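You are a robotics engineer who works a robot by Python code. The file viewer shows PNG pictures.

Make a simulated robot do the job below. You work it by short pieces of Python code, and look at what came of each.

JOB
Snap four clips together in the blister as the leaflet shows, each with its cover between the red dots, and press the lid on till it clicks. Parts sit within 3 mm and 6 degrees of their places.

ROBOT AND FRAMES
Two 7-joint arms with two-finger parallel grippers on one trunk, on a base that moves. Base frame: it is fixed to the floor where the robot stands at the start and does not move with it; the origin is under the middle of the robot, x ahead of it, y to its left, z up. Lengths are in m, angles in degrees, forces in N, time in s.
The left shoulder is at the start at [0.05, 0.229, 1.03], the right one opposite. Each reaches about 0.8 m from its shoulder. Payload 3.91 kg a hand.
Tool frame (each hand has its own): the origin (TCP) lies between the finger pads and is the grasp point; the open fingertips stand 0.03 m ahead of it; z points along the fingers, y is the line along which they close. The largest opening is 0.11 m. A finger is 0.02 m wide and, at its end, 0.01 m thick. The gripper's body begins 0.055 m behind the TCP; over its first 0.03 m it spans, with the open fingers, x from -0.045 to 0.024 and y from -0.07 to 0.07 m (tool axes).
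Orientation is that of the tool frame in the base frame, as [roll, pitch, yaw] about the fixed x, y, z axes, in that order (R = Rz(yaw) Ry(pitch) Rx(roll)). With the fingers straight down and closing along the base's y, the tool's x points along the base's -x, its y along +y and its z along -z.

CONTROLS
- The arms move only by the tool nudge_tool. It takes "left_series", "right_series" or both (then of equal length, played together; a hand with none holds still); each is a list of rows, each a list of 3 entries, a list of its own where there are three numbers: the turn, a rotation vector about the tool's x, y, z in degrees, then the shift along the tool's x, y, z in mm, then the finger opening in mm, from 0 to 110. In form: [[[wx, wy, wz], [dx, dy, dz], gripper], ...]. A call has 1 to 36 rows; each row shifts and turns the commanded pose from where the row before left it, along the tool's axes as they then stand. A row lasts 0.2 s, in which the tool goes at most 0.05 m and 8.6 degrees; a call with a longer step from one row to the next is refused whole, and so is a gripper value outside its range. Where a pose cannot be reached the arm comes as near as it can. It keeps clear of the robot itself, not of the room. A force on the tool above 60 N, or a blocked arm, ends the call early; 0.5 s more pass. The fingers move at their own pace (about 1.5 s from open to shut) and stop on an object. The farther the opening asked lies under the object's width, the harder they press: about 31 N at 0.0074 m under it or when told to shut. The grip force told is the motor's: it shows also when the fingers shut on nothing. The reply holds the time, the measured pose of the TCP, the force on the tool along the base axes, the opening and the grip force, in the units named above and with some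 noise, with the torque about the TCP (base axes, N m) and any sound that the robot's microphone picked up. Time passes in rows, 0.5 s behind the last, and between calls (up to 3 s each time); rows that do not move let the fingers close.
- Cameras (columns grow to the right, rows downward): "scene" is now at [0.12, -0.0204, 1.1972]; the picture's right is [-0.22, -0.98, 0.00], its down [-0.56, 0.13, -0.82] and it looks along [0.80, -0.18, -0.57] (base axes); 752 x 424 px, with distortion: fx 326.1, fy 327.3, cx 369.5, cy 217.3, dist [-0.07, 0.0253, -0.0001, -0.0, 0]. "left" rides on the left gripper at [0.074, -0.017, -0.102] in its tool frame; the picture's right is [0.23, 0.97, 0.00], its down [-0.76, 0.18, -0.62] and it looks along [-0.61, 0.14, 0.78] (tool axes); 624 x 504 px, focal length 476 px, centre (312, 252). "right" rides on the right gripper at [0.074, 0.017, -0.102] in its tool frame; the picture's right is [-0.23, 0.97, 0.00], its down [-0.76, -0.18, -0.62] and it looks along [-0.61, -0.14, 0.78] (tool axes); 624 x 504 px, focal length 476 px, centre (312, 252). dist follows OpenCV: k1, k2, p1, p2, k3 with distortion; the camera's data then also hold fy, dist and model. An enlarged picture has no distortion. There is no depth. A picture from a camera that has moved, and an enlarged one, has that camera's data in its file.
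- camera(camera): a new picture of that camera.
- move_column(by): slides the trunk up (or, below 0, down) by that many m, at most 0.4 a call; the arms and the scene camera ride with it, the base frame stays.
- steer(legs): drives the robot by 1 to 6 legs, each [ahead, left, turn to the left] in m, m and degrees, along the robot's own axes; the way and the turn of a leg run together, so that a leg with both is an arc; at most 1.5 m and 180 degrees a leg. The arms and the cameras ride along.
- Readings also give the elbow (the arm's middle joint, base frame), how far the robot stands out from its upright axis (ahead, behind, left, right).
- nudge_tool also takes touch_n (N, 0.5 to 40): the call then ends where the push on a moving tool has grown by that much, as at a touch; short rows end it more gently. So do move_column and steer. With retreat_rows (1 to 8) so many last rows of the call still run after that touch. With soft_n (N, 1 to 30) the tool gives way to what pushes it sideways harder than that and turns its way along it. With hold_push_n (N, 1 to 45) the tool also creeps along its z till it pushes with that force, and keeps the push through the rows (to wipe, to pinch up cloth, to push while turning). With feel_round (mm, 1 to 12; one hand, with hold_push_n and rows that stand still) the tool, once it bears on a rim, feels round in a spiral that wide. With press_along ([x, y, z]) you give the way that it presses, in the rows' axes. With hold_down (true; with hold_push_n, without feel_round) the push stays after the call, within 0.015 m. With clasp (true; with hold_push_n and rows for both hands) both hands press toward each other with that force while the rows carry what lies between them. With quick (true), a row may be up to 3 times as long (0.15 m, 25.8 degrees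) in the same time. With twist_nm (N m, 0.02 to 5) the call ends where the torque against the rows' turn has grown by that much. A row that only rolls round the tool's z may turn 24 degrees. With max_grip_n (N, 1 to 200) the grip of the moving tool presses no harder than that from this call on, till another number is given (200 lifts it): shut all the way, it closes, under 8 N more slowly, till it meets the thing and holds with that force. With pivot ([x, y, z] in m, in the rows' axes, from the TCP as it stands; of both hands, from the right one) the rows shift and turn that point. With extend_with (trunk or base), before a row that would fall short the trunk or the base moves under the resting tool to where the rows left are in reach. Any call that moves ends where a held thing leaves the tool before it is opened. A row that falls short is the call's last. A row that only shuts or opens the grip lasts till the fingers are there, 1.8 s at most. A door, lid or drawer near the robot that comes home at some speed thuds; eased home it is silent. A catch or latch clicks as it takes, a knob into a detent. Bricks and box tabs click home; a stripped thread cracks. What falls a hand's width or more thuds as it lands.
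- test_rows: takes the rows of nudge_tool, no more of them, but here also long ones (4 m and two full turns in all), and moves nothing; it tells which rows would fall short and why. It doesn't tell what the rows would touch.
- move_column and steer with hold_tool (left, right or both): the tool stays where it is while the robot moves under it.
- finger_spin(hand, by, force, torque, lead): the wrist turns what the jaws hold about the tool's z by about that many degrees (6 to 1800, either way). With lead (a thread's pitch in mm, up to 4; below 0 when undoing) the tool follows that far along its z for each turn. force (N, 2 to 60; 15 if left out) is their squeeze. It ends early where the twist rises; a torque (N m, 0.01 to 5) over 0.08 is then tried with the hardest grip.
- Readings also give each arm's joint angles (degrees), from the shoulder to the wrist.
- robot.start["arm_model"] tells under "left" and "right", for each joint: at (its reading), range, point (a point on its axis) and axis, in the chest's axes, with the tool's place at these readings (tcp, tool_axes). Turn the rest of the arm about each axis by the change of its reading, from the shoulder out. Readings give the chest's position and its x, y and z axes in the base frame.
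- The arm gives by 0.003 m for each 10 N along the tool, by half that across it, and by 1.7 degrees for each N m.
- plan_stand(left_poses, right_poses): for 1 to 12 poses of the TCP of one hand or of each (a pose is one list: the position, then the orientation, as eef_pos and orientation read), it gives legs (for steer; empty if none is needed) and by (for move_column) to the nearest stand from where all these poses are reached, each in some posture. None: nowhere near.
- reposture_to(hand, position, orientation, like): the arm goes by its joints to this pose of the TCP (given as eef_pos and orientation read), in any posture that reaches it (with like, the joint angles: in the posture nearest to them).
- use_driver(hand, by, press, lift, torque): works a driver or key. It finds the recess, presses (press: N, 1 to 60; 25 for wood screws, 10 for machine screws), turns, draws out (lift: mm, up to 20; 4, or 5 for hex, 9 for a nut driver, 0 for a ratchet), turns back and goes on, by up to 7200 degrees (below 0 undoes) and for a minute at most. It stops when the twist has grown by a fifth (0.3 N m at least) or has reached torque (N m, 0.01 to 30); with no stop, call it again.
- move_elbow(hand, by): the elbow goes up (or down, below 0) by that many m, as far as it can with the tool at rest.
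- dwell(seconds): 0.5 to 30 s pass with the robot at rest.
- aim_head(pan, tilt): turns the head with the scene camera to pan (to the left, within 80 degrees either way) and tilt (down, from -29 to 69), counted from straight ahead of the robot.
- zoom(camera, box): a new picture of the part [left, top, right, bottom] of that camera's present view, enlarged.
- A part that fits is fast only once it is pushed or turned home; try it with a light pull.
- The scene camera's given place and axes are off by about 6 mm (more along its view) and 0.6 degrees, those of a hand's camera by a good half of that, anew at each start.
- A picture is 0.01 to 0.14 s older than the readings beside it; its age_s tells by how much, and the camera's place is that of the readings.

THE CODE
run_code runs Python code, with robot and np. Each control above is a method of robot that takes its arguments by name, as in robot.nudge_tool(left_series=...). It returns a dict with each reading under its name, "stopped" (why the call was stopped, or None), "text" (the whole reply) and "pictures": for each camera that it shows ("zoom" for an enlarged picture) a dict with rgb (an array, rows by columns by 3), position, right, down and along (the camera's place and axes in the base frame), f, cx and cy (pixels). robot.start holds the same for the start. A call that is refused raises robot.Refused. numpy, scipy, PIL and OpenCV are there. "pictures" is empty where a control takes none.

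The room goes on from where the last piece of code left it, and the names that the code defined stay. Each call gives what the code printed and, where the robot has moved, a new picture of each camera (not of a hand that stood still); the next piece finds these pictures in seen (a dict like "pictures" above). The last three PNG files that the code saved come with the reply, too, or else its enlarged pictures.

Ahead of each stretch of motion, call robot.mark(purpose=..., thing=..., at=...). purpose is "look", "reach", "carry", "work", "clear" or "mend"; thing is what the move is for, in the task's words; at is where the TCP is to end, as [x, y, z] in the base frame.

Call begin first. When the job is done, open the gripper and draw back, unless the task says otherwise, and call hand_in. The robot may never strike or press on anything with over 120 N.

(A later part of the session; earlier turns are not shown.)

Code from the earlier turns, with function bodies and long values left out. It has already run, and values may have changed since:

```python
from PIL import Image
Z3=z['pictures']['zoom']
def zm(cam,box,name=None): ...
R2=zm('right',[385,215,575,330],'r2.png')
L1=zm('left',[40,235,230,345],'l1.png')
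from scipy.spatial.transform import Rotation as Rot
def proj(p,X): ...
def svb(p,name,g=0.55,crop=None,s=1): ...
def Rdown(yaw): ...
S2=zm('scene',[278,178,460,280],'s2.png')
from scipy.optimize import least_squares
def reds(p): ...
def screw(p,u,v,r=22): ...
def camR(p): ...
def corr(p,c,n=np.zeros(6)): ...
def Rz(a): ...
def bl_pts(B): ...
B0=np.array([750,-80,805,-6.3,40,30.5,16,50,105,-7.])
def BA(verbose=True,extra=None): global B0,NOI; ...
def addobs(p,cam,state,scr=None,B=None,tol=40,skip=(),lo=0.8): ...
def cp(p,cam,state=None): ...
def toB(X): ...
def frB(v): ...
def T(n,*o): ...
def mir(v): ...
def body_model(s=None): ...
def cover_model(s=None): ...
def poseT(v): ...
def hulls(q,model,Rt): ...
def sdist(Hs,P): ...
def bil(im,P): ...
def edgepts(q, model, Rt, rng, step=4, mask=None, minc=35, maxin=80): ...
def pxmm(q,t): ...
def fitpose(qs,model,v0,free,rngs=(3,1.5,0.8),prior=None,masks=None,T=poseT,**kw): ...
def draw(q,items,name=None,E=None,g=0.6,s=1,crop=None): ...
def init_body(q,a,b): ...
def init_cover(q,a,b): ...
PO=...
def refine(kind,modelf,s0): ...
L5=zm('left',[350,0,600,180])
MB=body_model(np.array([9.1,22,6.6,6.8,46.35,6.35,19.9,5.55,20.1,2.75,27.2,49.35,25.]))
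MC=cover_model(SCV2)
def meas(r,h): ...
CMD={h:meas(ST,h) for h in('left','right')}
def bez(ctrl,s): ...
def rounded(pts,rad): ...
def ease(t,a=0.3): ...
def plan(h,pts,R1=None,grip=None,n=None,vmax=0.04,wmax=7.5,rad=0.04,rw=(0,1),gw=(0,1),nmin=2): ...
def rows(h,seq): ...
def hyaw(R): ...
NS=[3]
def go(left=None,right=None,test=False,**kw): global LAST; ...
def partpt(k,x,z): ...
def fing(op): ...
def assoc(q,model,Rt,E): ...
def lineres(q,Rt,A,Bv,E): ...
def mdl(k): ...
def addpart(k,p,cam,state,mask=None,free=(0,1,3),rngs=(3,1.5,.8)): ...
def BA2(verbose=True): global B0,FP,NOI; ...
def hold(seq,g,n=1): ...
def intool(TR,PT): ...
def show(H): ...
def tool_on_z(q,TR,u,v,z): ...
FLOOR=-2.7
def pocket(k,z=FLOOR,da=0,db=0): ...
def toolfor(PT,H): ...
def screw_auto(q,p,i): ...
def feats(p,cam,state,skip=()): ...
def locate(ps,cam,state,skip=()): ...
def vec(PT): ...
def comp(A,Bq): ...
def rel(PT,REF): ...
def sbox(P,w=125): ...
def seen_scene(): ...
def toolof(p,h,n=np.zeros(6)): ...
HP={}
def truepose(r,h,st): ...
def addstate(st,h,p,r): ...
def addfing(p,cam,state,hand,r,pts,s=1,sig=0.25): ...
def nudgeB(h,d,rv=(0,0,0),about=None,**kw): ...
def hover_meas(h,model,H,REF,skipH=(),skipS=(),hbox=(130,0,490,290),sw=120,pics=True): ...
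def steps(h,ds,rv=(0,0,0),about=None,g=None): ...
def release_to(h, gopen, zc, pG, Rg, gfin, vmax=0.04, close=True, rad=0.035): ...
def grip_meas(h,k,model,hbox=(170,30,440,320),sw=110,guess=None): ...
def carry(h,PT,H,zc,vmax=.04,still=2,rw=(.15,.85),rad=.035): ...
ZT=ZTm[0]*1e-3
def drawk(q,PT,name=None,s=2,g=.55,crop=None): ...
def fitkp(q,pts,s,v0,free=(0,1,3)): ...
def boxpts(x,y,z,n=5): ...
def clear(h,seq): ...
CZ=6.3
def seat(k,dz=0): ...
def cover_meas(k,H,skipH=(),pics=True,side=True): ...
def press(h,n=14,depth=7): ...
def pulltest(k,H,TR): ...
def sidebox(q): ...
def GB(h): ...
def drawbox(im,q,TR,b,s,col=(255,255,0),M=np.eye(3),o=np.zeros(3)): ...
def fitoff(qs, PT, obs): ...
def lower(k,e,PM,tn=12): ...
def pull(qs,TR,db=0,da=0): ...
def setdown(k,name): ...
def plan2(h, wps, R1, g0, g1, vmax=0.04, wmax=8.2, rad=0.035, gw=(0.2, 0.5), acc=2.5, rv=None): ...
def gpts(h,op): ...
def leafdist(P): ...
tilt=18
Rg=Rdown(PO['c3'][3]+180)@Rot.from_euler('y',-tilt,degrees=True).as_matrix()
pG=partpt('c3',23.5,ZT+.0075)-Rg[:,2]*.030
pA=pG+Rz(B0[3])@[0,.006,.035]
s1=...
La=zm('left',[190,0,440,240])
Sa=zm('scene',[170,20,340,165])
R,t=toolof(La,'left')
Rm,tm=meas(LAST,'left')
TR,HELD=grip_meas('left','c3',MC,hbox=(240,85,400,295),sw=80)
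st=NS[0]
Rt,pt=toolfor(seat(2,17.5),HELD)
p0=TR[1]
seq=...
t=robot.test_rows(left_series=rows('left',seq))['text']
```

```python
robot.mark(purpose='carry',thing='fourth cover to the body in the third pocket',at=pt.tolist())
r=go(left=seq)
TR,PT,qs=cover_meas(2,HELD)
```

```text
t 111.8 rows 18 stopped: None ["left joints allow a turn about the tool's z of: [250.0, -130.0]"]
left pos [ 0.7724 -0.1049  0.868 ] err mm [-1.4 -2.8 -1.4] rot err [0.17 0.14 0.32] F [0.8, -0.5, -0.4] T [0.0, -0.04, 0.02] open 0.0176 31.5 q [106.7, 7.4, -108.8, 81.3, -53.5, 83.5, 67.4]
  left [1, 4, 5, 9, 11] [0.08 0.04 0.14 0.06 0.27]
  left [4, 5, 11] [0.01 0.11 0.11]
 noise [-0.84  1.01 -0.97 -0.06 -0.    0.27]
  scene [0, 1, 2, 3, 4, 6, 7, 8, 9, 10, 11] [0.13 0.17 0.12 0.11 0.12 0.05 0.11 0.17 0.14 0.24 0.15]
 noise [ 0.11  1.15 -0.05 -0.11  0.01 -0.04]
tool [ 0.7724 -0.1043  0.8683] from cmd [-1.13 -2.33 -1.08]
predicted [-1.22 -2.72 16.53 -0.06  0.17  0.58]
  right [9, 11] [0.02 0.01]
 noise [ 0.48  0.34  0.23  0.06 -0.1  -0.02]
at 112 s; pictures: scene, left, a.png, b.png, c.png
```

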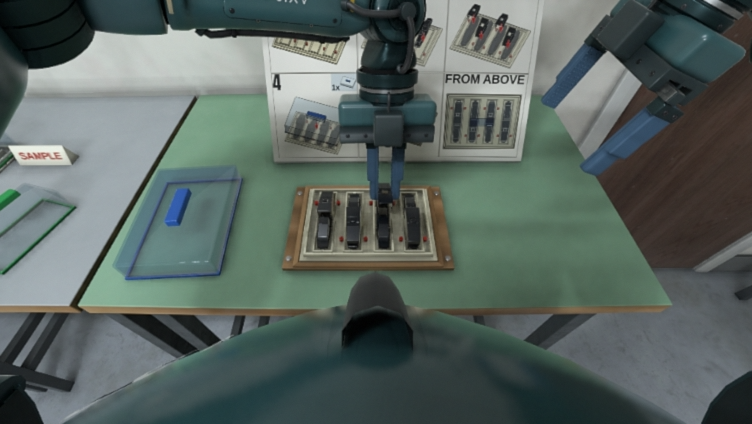

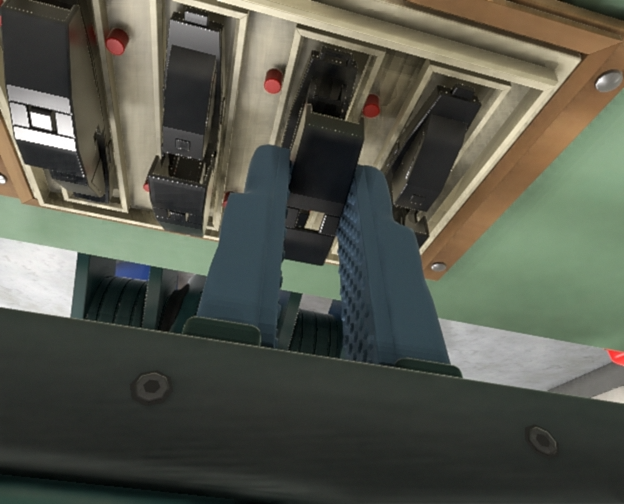

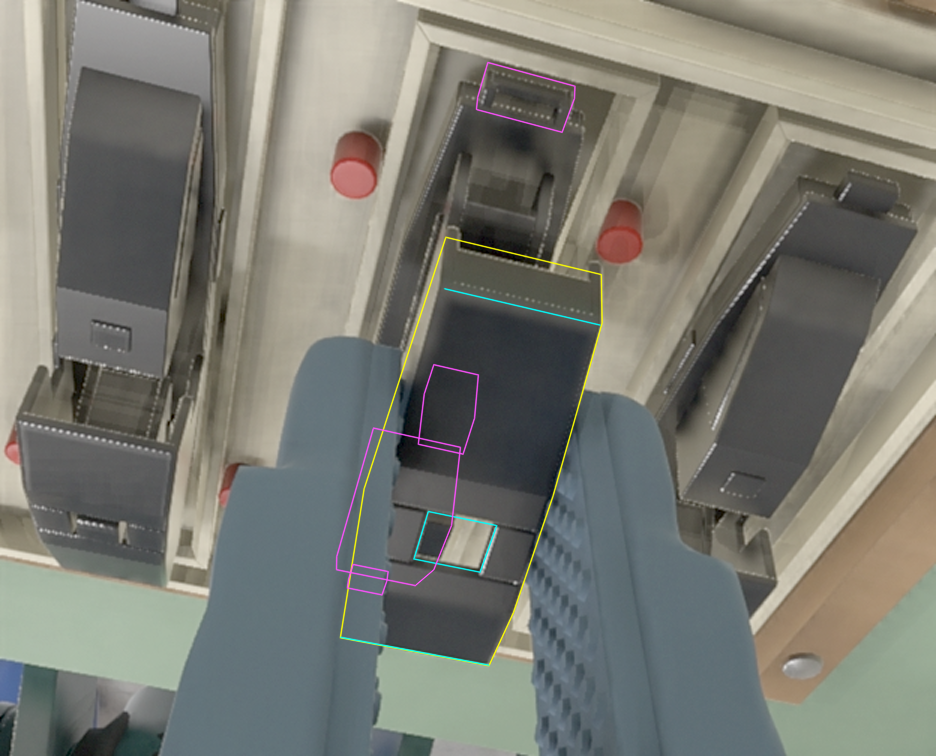

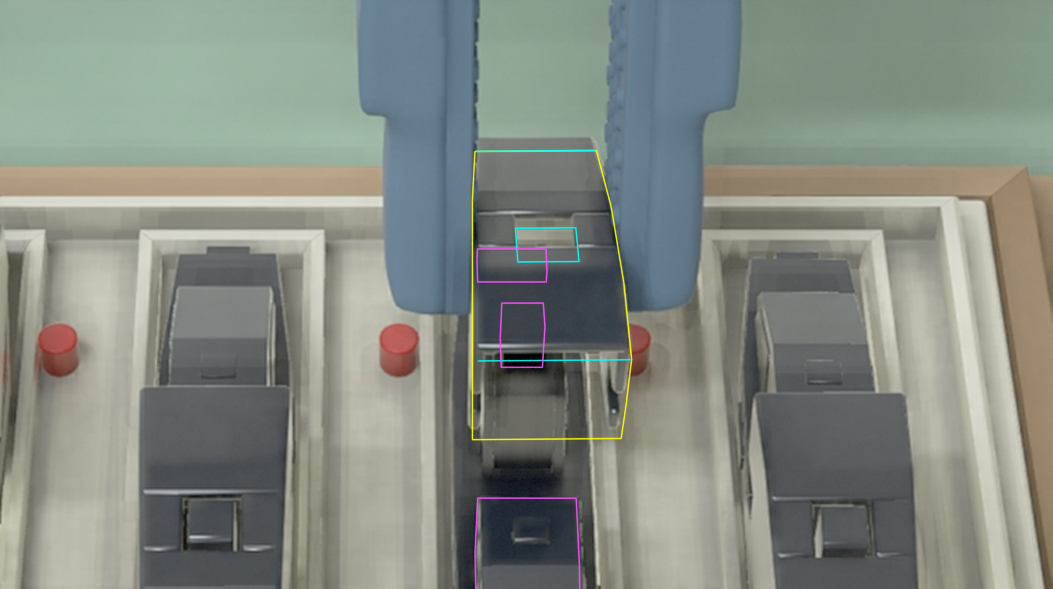

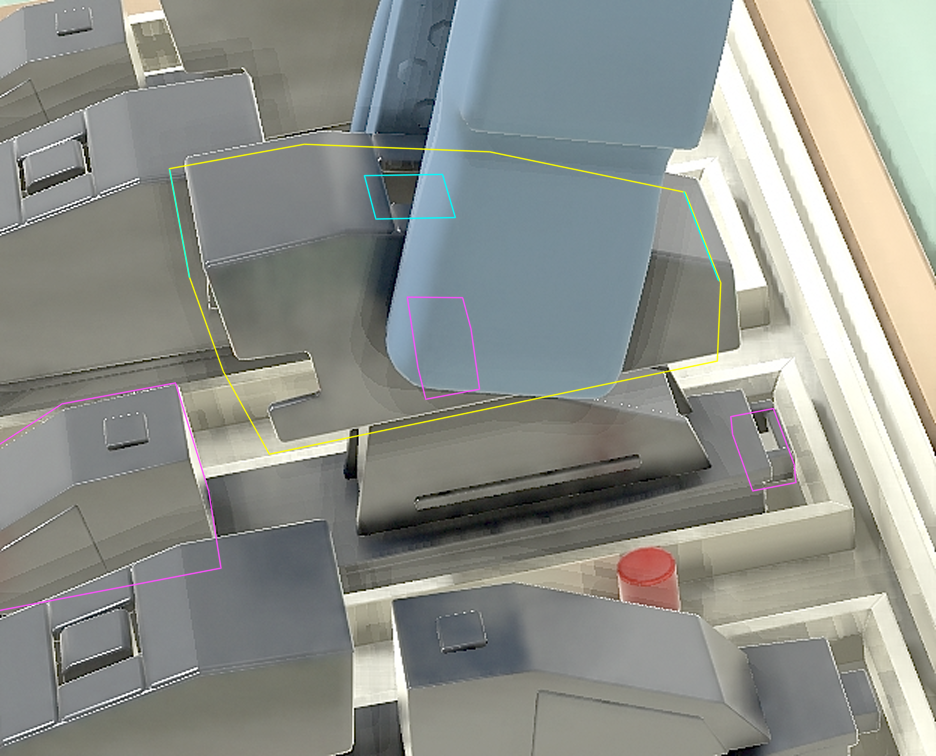

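```python
PM=fitoff(qs,PT,[(2,'rL',186,157,1.5),(2,'rR',206,264,1.5),(2,'nL',698,177,1.5),(2,'nR',733,264,1.5),(1,'nL',475,139,1.4),(1,'nR',594,139,1.4),(1,'rL',476,347,1.4),(1,'rR',629,347,1.4),(1,'hfL',514,214,1.4),(1,'hfR',574,214,1.4),(1,'hrL',516,246,1.4),(1,'hrR',577,246,1.4)])
e=rel(PM,seat(2));print(e.round(2),((PM[1]+PM[0]@[.021,0,0]-seat(2)[1]-seat(2)[0]@[.021,0,0])*1e3@Rz(B0[3])).round(2))
ims=[drawk(q,PM,s=1.2) for q in qs]
Image.fromarray(ims[1]).save('a.png');Image.fromarray(ims[2][::-1,::-1]).save('b.png')
```

```text
off [1.56 0.18 0.93] 0.36
[ 0.34 -2.54 17.45 -0.06  0.17  0.58] [ 0.34 -2.33 17.39]
at 112 s; pictures: a.png, b.png
```

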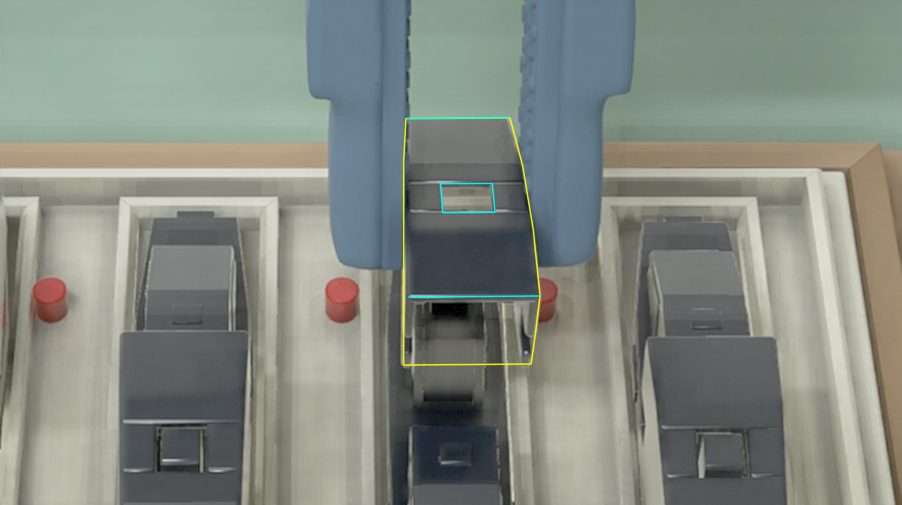

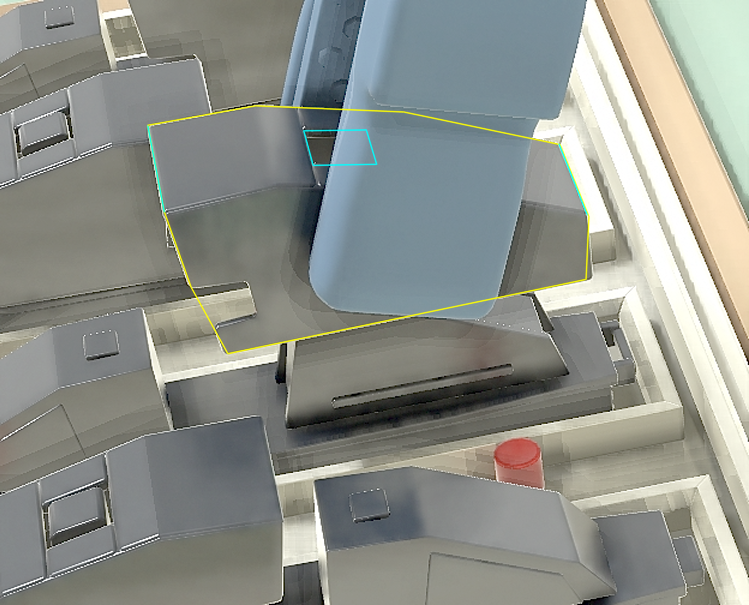

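```python
HELD=intool(TR,PM)
robot.mark(purpose='work',thing='snap the fourth cover onto its body',at=toolfor(seat(2),HELD)[1].tolist())
d=[(-.35,2.45,-1),(0,0,-2),(0,0,-3),(0,0,-3),(0,0,-2.5),(0,0,-2)]+[(0,0,-1.5)]*3+[(0,0,-1)]*8
r=go(left=steps('left',d,(0,0,-.55),PM[1]+PM[0]@[.021,0,0]),touch_n=12)
TR,PT,qs=cover_meas(2,HELD)
```

```text
t 115.3 rows 17 stopped: stopped in row 15 (left hand): the force on the tool changed by as much as was asked; the commanded pose now lies on the row's line, as far along as the tool got ["left joints allow a turn about the tool's z of: [240.0, -130.0]", 'heard: snap', "stopped in row 15 (left hand): the force on the tool changed by as much as was asked; the commanded pose now lies on the row's line, as far along as the tool got"]
left pos [ 0.7738 -0.1029  0.8521] err mm [ 0.1 -3.1  8.7] rot err [0.17 0.14 0.07] F [-0.1, -0.5, 1.5] T [0.0, 0.01, -0.02] open 0.0176 30.5 q [105.1, 7.3, -109.6, 81.5, -55.0, 82.2, 66.6]
  left [1, 4] [0.02 0.05]
  left [4, 5] [0.03 0.11]
 noise [-0.94 -0.98 -0.24  0.03  0.02  0.14]
  scene [0, 1, 2, 3, 6, 7, 8, 9, 10, 11] [0.13 0.2  0.17 0.12 0.02 0.12 0.16 0.1  0.27 0.19]
 noise [ 0.18  1.18 -0.23 -0.1   0.02 -0.05]
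tool [ 0.773  -0.1029  0.8511] from cmd [-0.4  -3.19  7.76]
predicted [ 0.72 -0.43  0.3   0.09  0.2  -0.38]
  right [9, 11] [0.03 0.03]
 noise [ 0.56  0.51 -0.17  0.03 -0.12 -0.01]
at 115 s; pictures: scene, left, a.png, b.png, c.png
```

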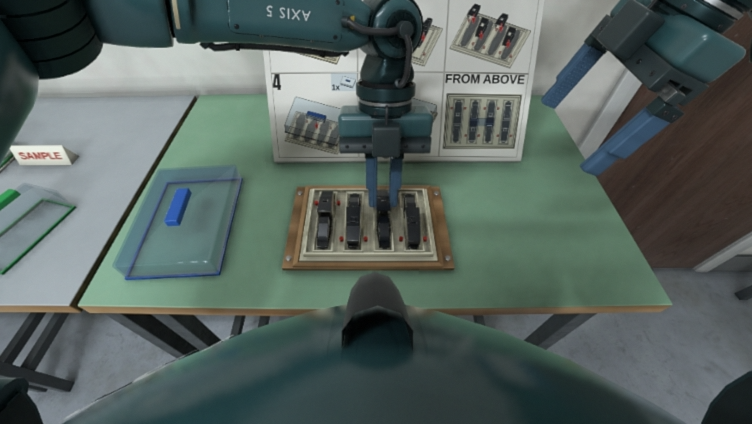

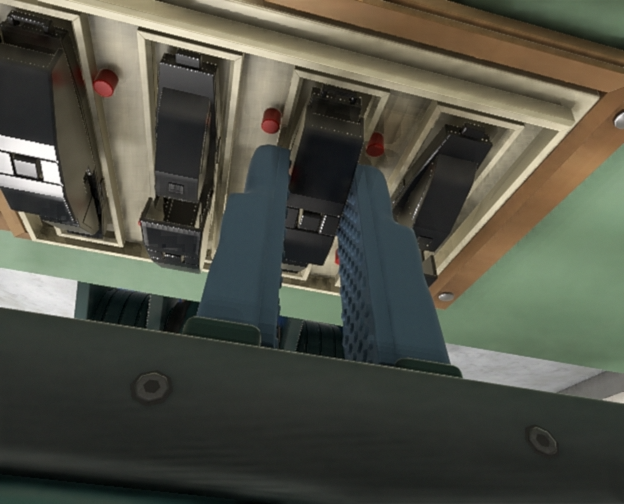

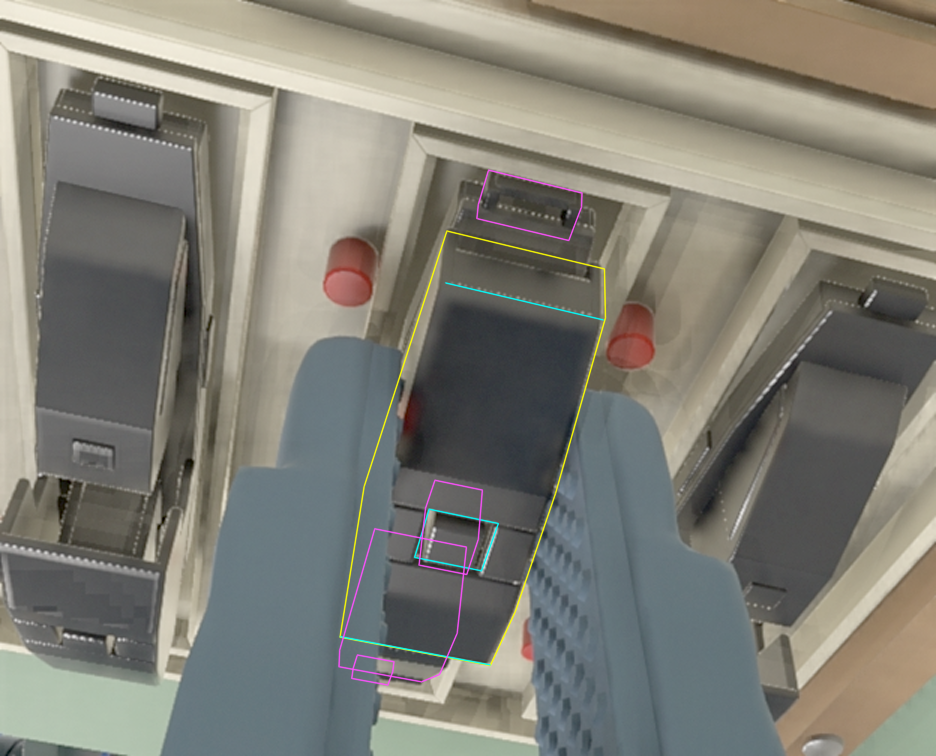

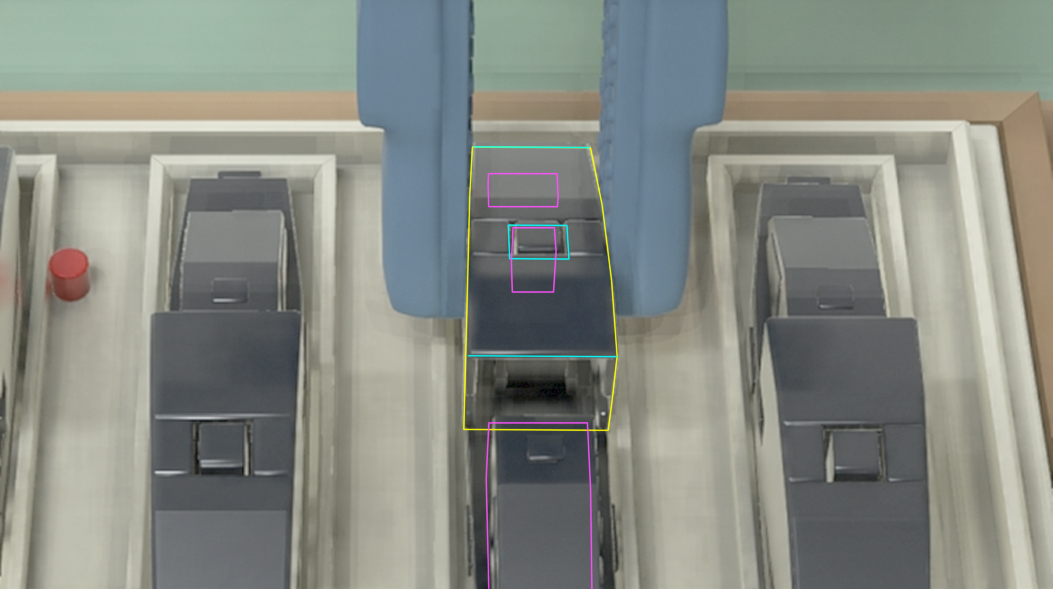

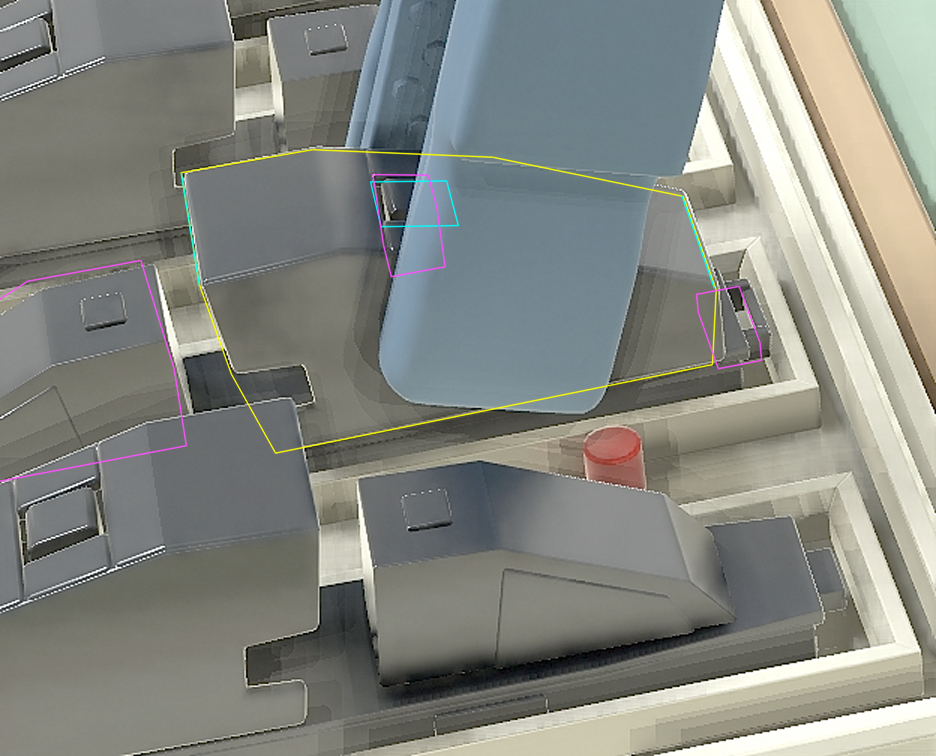

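```python
pull(qs,TR,db=.4,da=-.6)
```

```text
t 116.1 rows 3 stopped: None ["left joints allow a turn about the tool's z of: [240.0, -130.0]"]
left pos [ 0.774  -0.1012  0.8545] err mm [1.6 1.2 0.4] rot err [-0.02  0.06  0.02] F [-0.1, -0.2, -0.5] T [-0.01, -0.06, 0.01] open 0.0176 31.1 q [105.4, 7.6, -109.5, 81.8, -54.8, 82.4, 66.7]
at 116 s; pictures: scene, b.png
```

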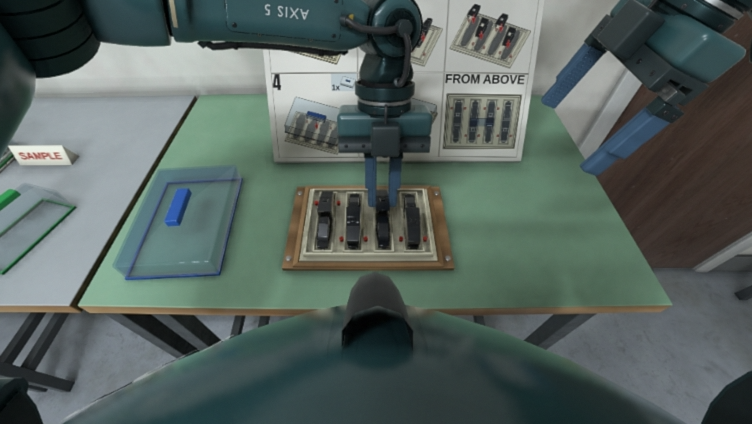

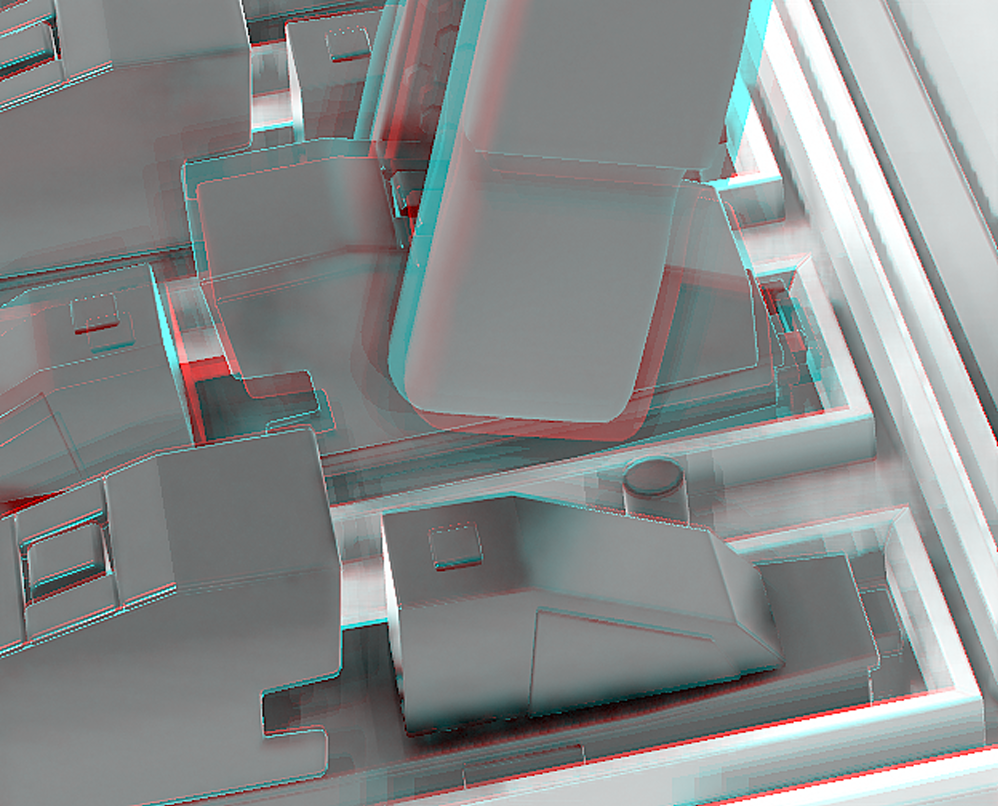

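```python
TR,e=setdown(2,'fourth clip')
st=NS[0]
S10=zm('scene',[105,155,255,285]);S11=zm('scene',[150,178,212,235]);S12=zm('scene',[105,235,245,290])
svb(S10,'a.png',.8,s=2,crop=(140,0,620,421));svb(S11,'b.png',.7,s=1.4);svb(S12,'c.png',.7,s=1.7)
```

```text
t 117.6 rows 7 stopped: stopped in row 5 (left hand): the force on the tool changed by as much as was asked; the commanded pose now lies on the row's line, as far along as the tool got ["left joints allow a turn about the tool's z of: [240.0, -130.0]", "stopped in row 5 (left hand): the force on the tool changed by as much as was asked; the commanded pose now lies on the row's line, as far along as the tool got"]
left pos [ 0.7728 -0.1023  0.8525] err mm [0.4 0.1 5.4] rot err [ 0.06 -0.05 -0.11] F [-0.6, -0.8, 0.9] T [0.02, 0.0, -0.02] open 0.0176 31.1 q [105.2, 7.6, -109.6, 81.9, -55.0, 82.1, 66.7]
  left [1, 4, 11] [0.09 0.09 0.07]
  left [4, 5] [0.06 0.16]
 noise [-0.16 -1.08 -0.12 -0.12  0.02  0.42]
  scene [0, 1, 2, 3, 6, 7, 8, 9, 10, 11] [0.14 0.22 0.16 0.07 0.04 0.14 0.14 0.14 0.23 0.18]
 noise [ 0.2   1.43 -0.12 -0.13  0.02 -0.06]
tool [ 0.7724 -0.1017  0.8516] from cmd [-0.04  0.69  4.49]
predicted [ 0.07  0.42  0.8  -0.03  0.21 -0.1 ]
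  right [9, 11] [0.01 0.02]
 noise [ 0.51  0.37  0.1   0.05 -0.09 -0.03]
at 118 s; pictures: scene, a.png, b.png, c.png
```

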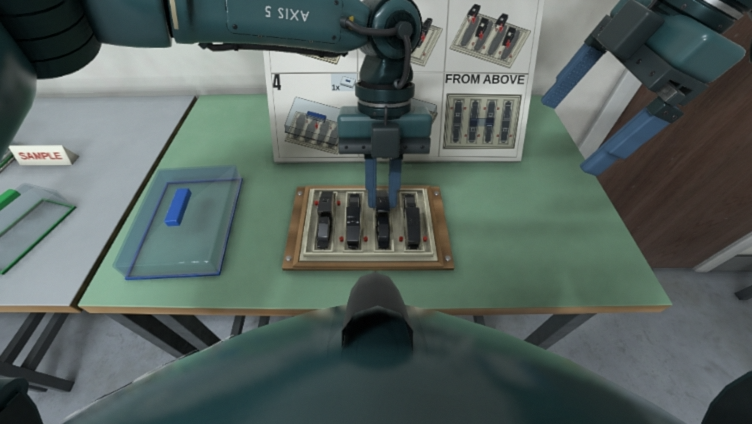

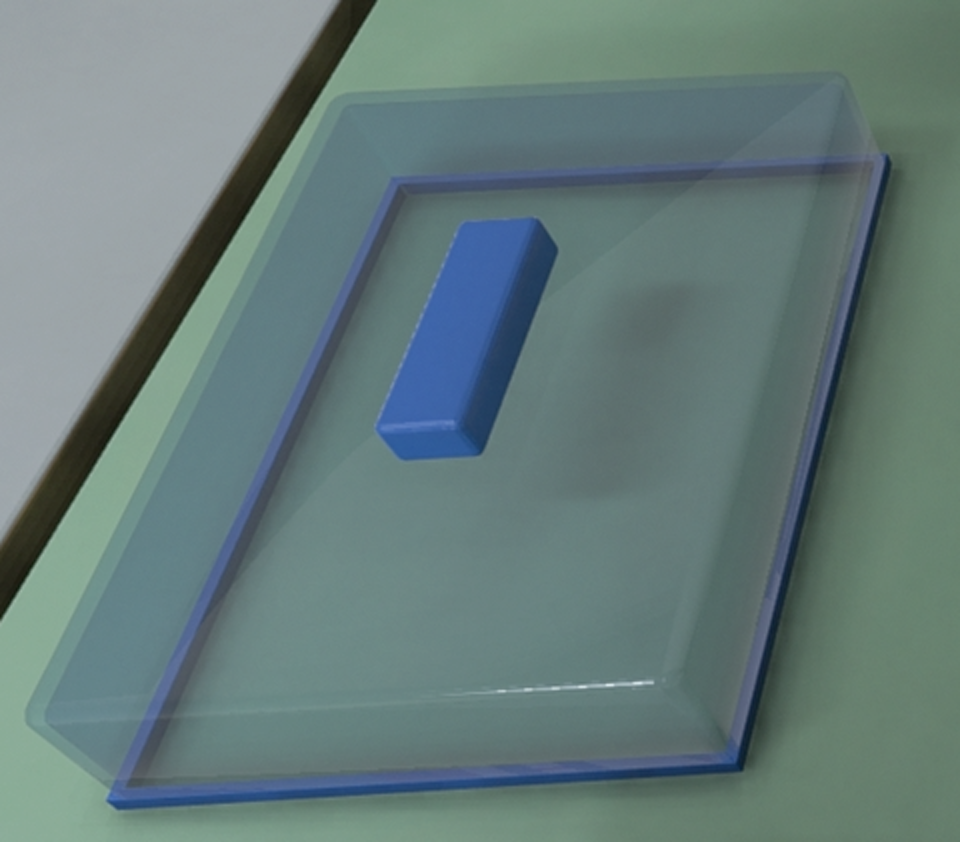

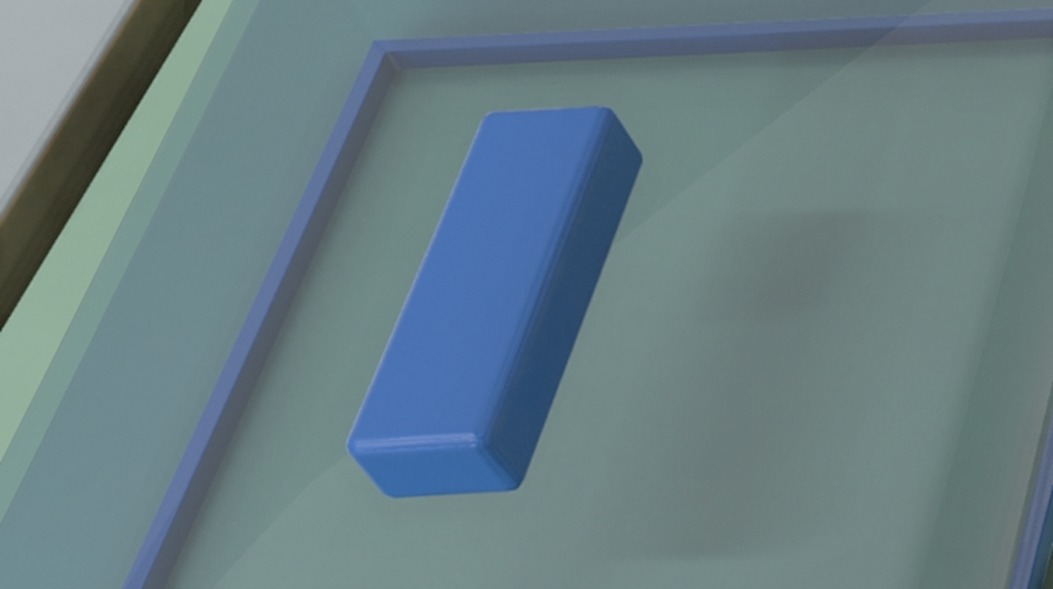

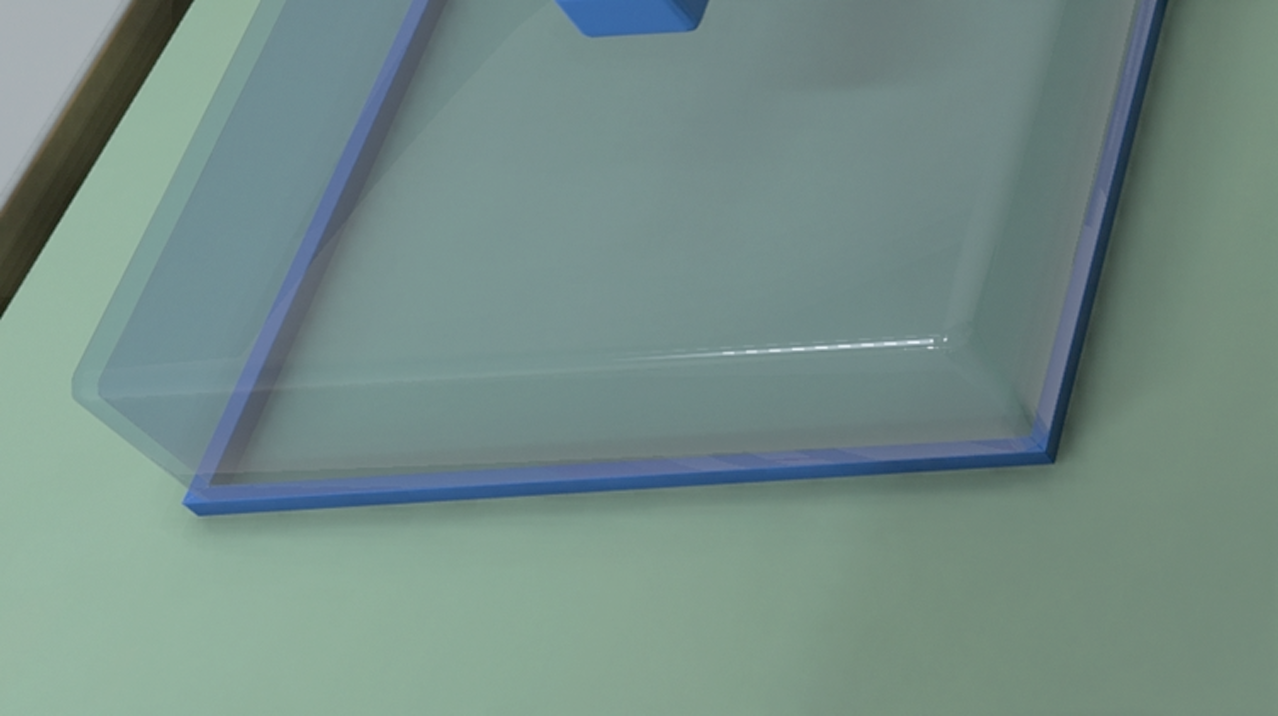

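```python
def up(u,v,s,x0=0): return [(u+.5)/s-.5+x0,(v+.5)/s-.5]
s10,s11,s12,l5,z3=cp(S10,'scene',st),cp(S11,'scene',st),cp(S12,'scene',st),cp(L5,'left',2),cp(Z3,'scene',0)
LO=[(s10,'r',-1,1,0,up(117,809,2,140)),(s10,'r',-1,1,1,up(107,800,2,140)),(s10,'r',-1,-1,0,up(742,771,2,140)),(s10,'r',1,-1,0,up(891,167,2,140)),(s10,'r',1,-1,1,up(886,156,2,140)),(s10,'r',1,1,1,up(393,178,2,140)),
 (s12,'r',-1,1,0,up(199,516,1.7)),(s12,'r',-1,1,1,up(182,503,1.7)),(s12,'r',-1,-1,0,up(1056,462,1.7)),(s11,'r',1,1,1,up(374,41,1.4)),
 (s11,'h',-1,1,1,up(345,445,1.4)),(s11,'h',-1,-1,1,up(480,440,1.4)),(s11,'h',-1,1,0,up(388,499,1.4)),(s11,'h',-1,-1,0,up(519,490,1.4)),(s11,'h',1,-1,0,up(644,159,1.4)),(s11,'h',1,-1,1,up(608,105,1.4)),(s11,'h',1,1,1,up(485,113,1.4)),
 (l5,'h',-1,1,1,up(527,31,1.3)),(l5,'h',1,1,1,up(418,321,1.3)),(l5,'h',1,-1,1,up(345,310,1.3)),(l5,'h',-1,-1,0,up(433,6,1.3)),(l5,'h',1,-1,0,up(333,292,1.3)),(l5,'r',1,1,1,up(484,503,1.3)),
 (z3,'h',-1,1,1,[277,236]),(z3,'h',1,-1,1,[338,172]),(z3,'h',-1,-1,0,[318,250]),(z3,'r',-1,1,0,[151,395]),(z3,'r',-1,-1,0,[435,366])]
def lidpt(x,k,sa,sb,top):
    a,b,yw,L,W,hr,hl,hw,z1,z2=x[:10]
    v=np.array([sa*L,sb*W,top*hr]) if k=='r' else np.array([sa*hl+x[10],sb*hw+x[11],z2 if top else z1])
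    return frB(Rz(yw)@v+[a,b,ZT*1e3-B0[2]])
o=least_squares(lambda x:np.concatenate([(proj(q,lidpt(x,*k))-uv)/pxmm(q,lidpt(x,*k)) for q,*k,uv in LO]),[3,262,4,88,63,3,35,9,35,47,0,0],loss='soft_l1',f_scale=.3)
LX=o.x;print(LX.round(2),np.abs(o.fun).max().round(2),np.median(np.abs(o.fun)))
s2=cp(S2,'scene',2);r2=cp(R2,'right',0);l1=cp(L1,'left',0)
T('rim near right bottom',(s2,(1308+0)/3+440-236.6,922/3+20),(r2,115,241))
svb(R2,'a.png',1,crop=(60,190,260,330),s=5);svb(S2,'b.png',1,crop=(560,270,700,370),s=7)
```

```text
[  2.24 261.14   3.89  87.81  62.12   3.63  29.56   8.29  33.69  44.39   1.08   0.83] 0.78 0.20217115550570014
rim near right bottom [-60.7 -84.9   0.1] [0.06, 0.06]
at 118 s; pictures: a.png, b.png
```

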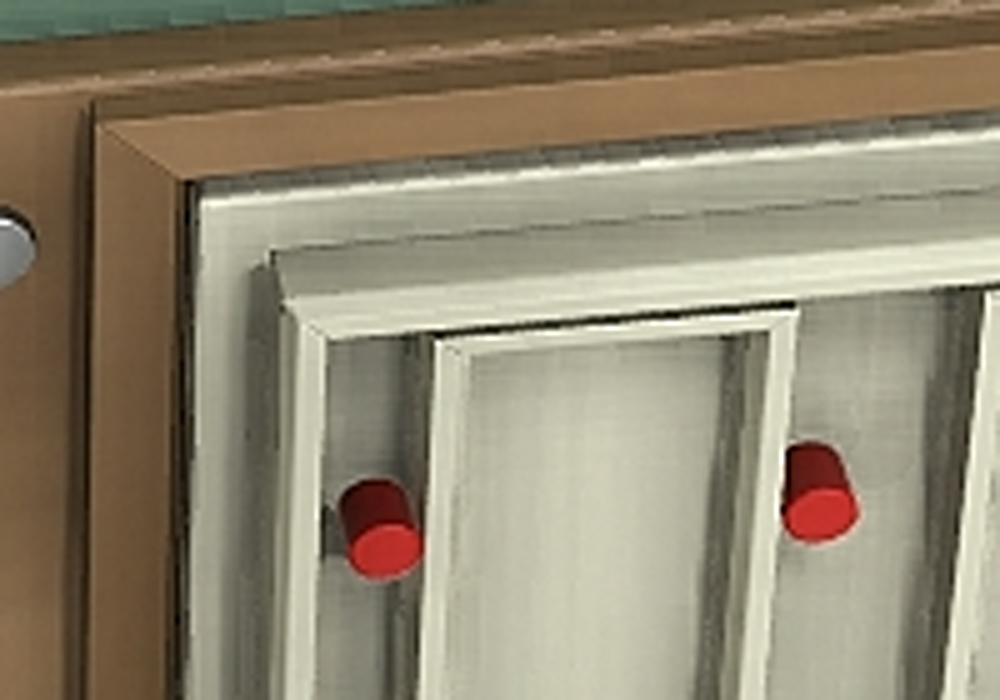

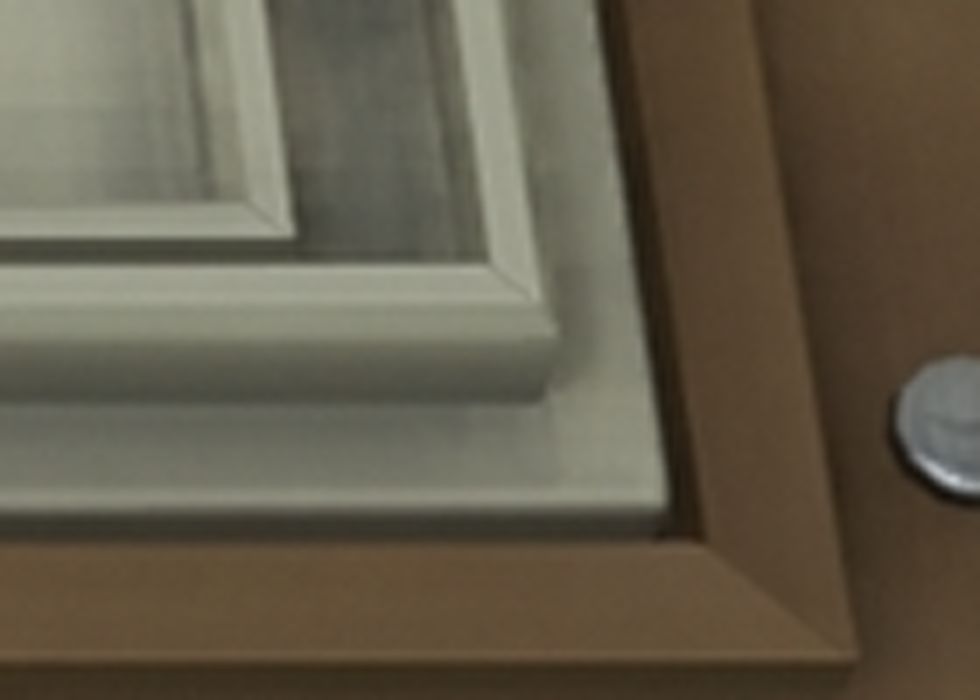

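```python
p0=CMD['left'][1]
hc=frB([LX[0]+.5,LX[1]+.4,0]);Rg=Rdown(B0[3]+LX[2]+180)
pA=np.array([hc[0],hc[1],ZT+.030+.058])
s1=plan2('left',[([p0[0],p0[1],.915],0),([pA[0],pA[1],.915],1),(pA,1)],Rg,27,36,vmax=.04,rad=.035,acc=3.5)
print(len(s1),clear('left',s1),[(toB(s[1]).round(0).tolist(),round(hyaw(s[0]))) for s in s1])
t=robot.test_rows(left_series=rows('left',s1))['text'];print(t)
if 'every row' in t:
    robot.mark(purpose='clear',thing='fourth clip',at=p0.tolist())
    r=go(left=[(*CMD['left'],27)])
    robot.mark(purpose='reach',thing='lid handle',at=pA.tolist())
    r=go(left=hold(s1,36,1))
    st=NS[0];La=zm('left',[170,0,470,290]);Sz=zm('scene',[305,184,432,256]);Rz2=zm('right',[285,140,450,285]);Sb=zm('scene',[278,178,460,280]);Rb=zm('right',[240,80,480,290])
    locate([Sb],'scene',st);locate([Rb],'right',st)
    R,t=toolof(La,'left');Rm,tm=meas(LAST,'left');NOI[(st,'left')]=np.r_[(tm-t)*500,np.degrees(Rot.from_matrix(Rm@R.T).as_rotvec())*.5];addstate(st,'left',La,LAST)
    draw(cp(Sz,'scene',st),[(MB[4:]+MB[1:2],pocket(k)) for k in range(4)]+[(MC,comp(pocket(k,FLOOR+CZ+.4),(np.eye(3),np.array([-3.7e-3,0,0])))) for k in range(4)],'a.png',s=1.6)
    Image.fromarray(draw(cp(Rz2,'right',st),[],s=2)[::-1,::-1]).save('b.png');svb(La,'c.png',.8,s=1.6)
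```

```text
13 {'fing': 94, 'body': 97, 'motor': 123, 'cam': 32, 'wrist': 91} [([29.0, -19.0, 44.0], 175), ([29.0, -19.0, 60.0], 175), ([29.0, -16.0, 85.0], 175), ([26.0, 13.0, 102.0], 175), ([23.0, 50.0, 102.0], 175), ([19.0, 86.0, 102.0], 176), ([16.0, 123.0, 102.0], 176), ([12.0, 159.0, 102.0], 177), ([9.0, 196.0, 102.0], 177), ([6.0, 231.0, 102.0], 177), ([3.0, 256.0, 95.0], 178), ([3.0, 262.0, 81.0], 178), ([3.0, 262.0, 75.0], 178)]
every row is in reach
t 118.2 rows 1 stopped: None ["left joints allow a turn about the tool's z of: [240.0, -130.0]"]
left pos [ 0.7728 -0.1022  0.8525] err mm [ 0.4 -0.5  0.9] rot err [ 0.18 -0.08 -0.39] F [0.3, -0.4, 0.1] T [-0.01, -0.02, -0.02] open 0.0272 0.0 q [105.2, 7.6, -109.6, 81.9, -55.0, 82.1, 66.7]
t 121.4 rows 14 stopped: None ["left joints allow a turn about the tool's z of: [230.0, -120.0]"]
left pos [0.7762 0.1794 0.8897] err mm [ 0.3 -1.   1.4] rot err [ 0.2  -0.11 -0.22] F [0.0, 0.2, 1.4] T [-0.01, 0.02, 0.03] open 0.0355 0.1 q [122.2, 61.5, -117.7, 119.7, -76.7, 84.0, 57.8]
  scene [0, 1, 2, 3, 4, 5, 6, 7, 8, 9, 10, 11] [0.14 0.16 0.13 0.09 0.08 0.11 0.03 0.12 0.17 0.19 0.26 0.23]
 noise [ 0.05  1.26 -0.16 -0.11 -0.   -0.06]
  right [9, 11] [0.02 0.01]
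 noise [ 0.48  0.25  0.2   0.05 -0.11 -0.01]
at 121 s; pictures: scene, left, a.png, b.png, c.png
```

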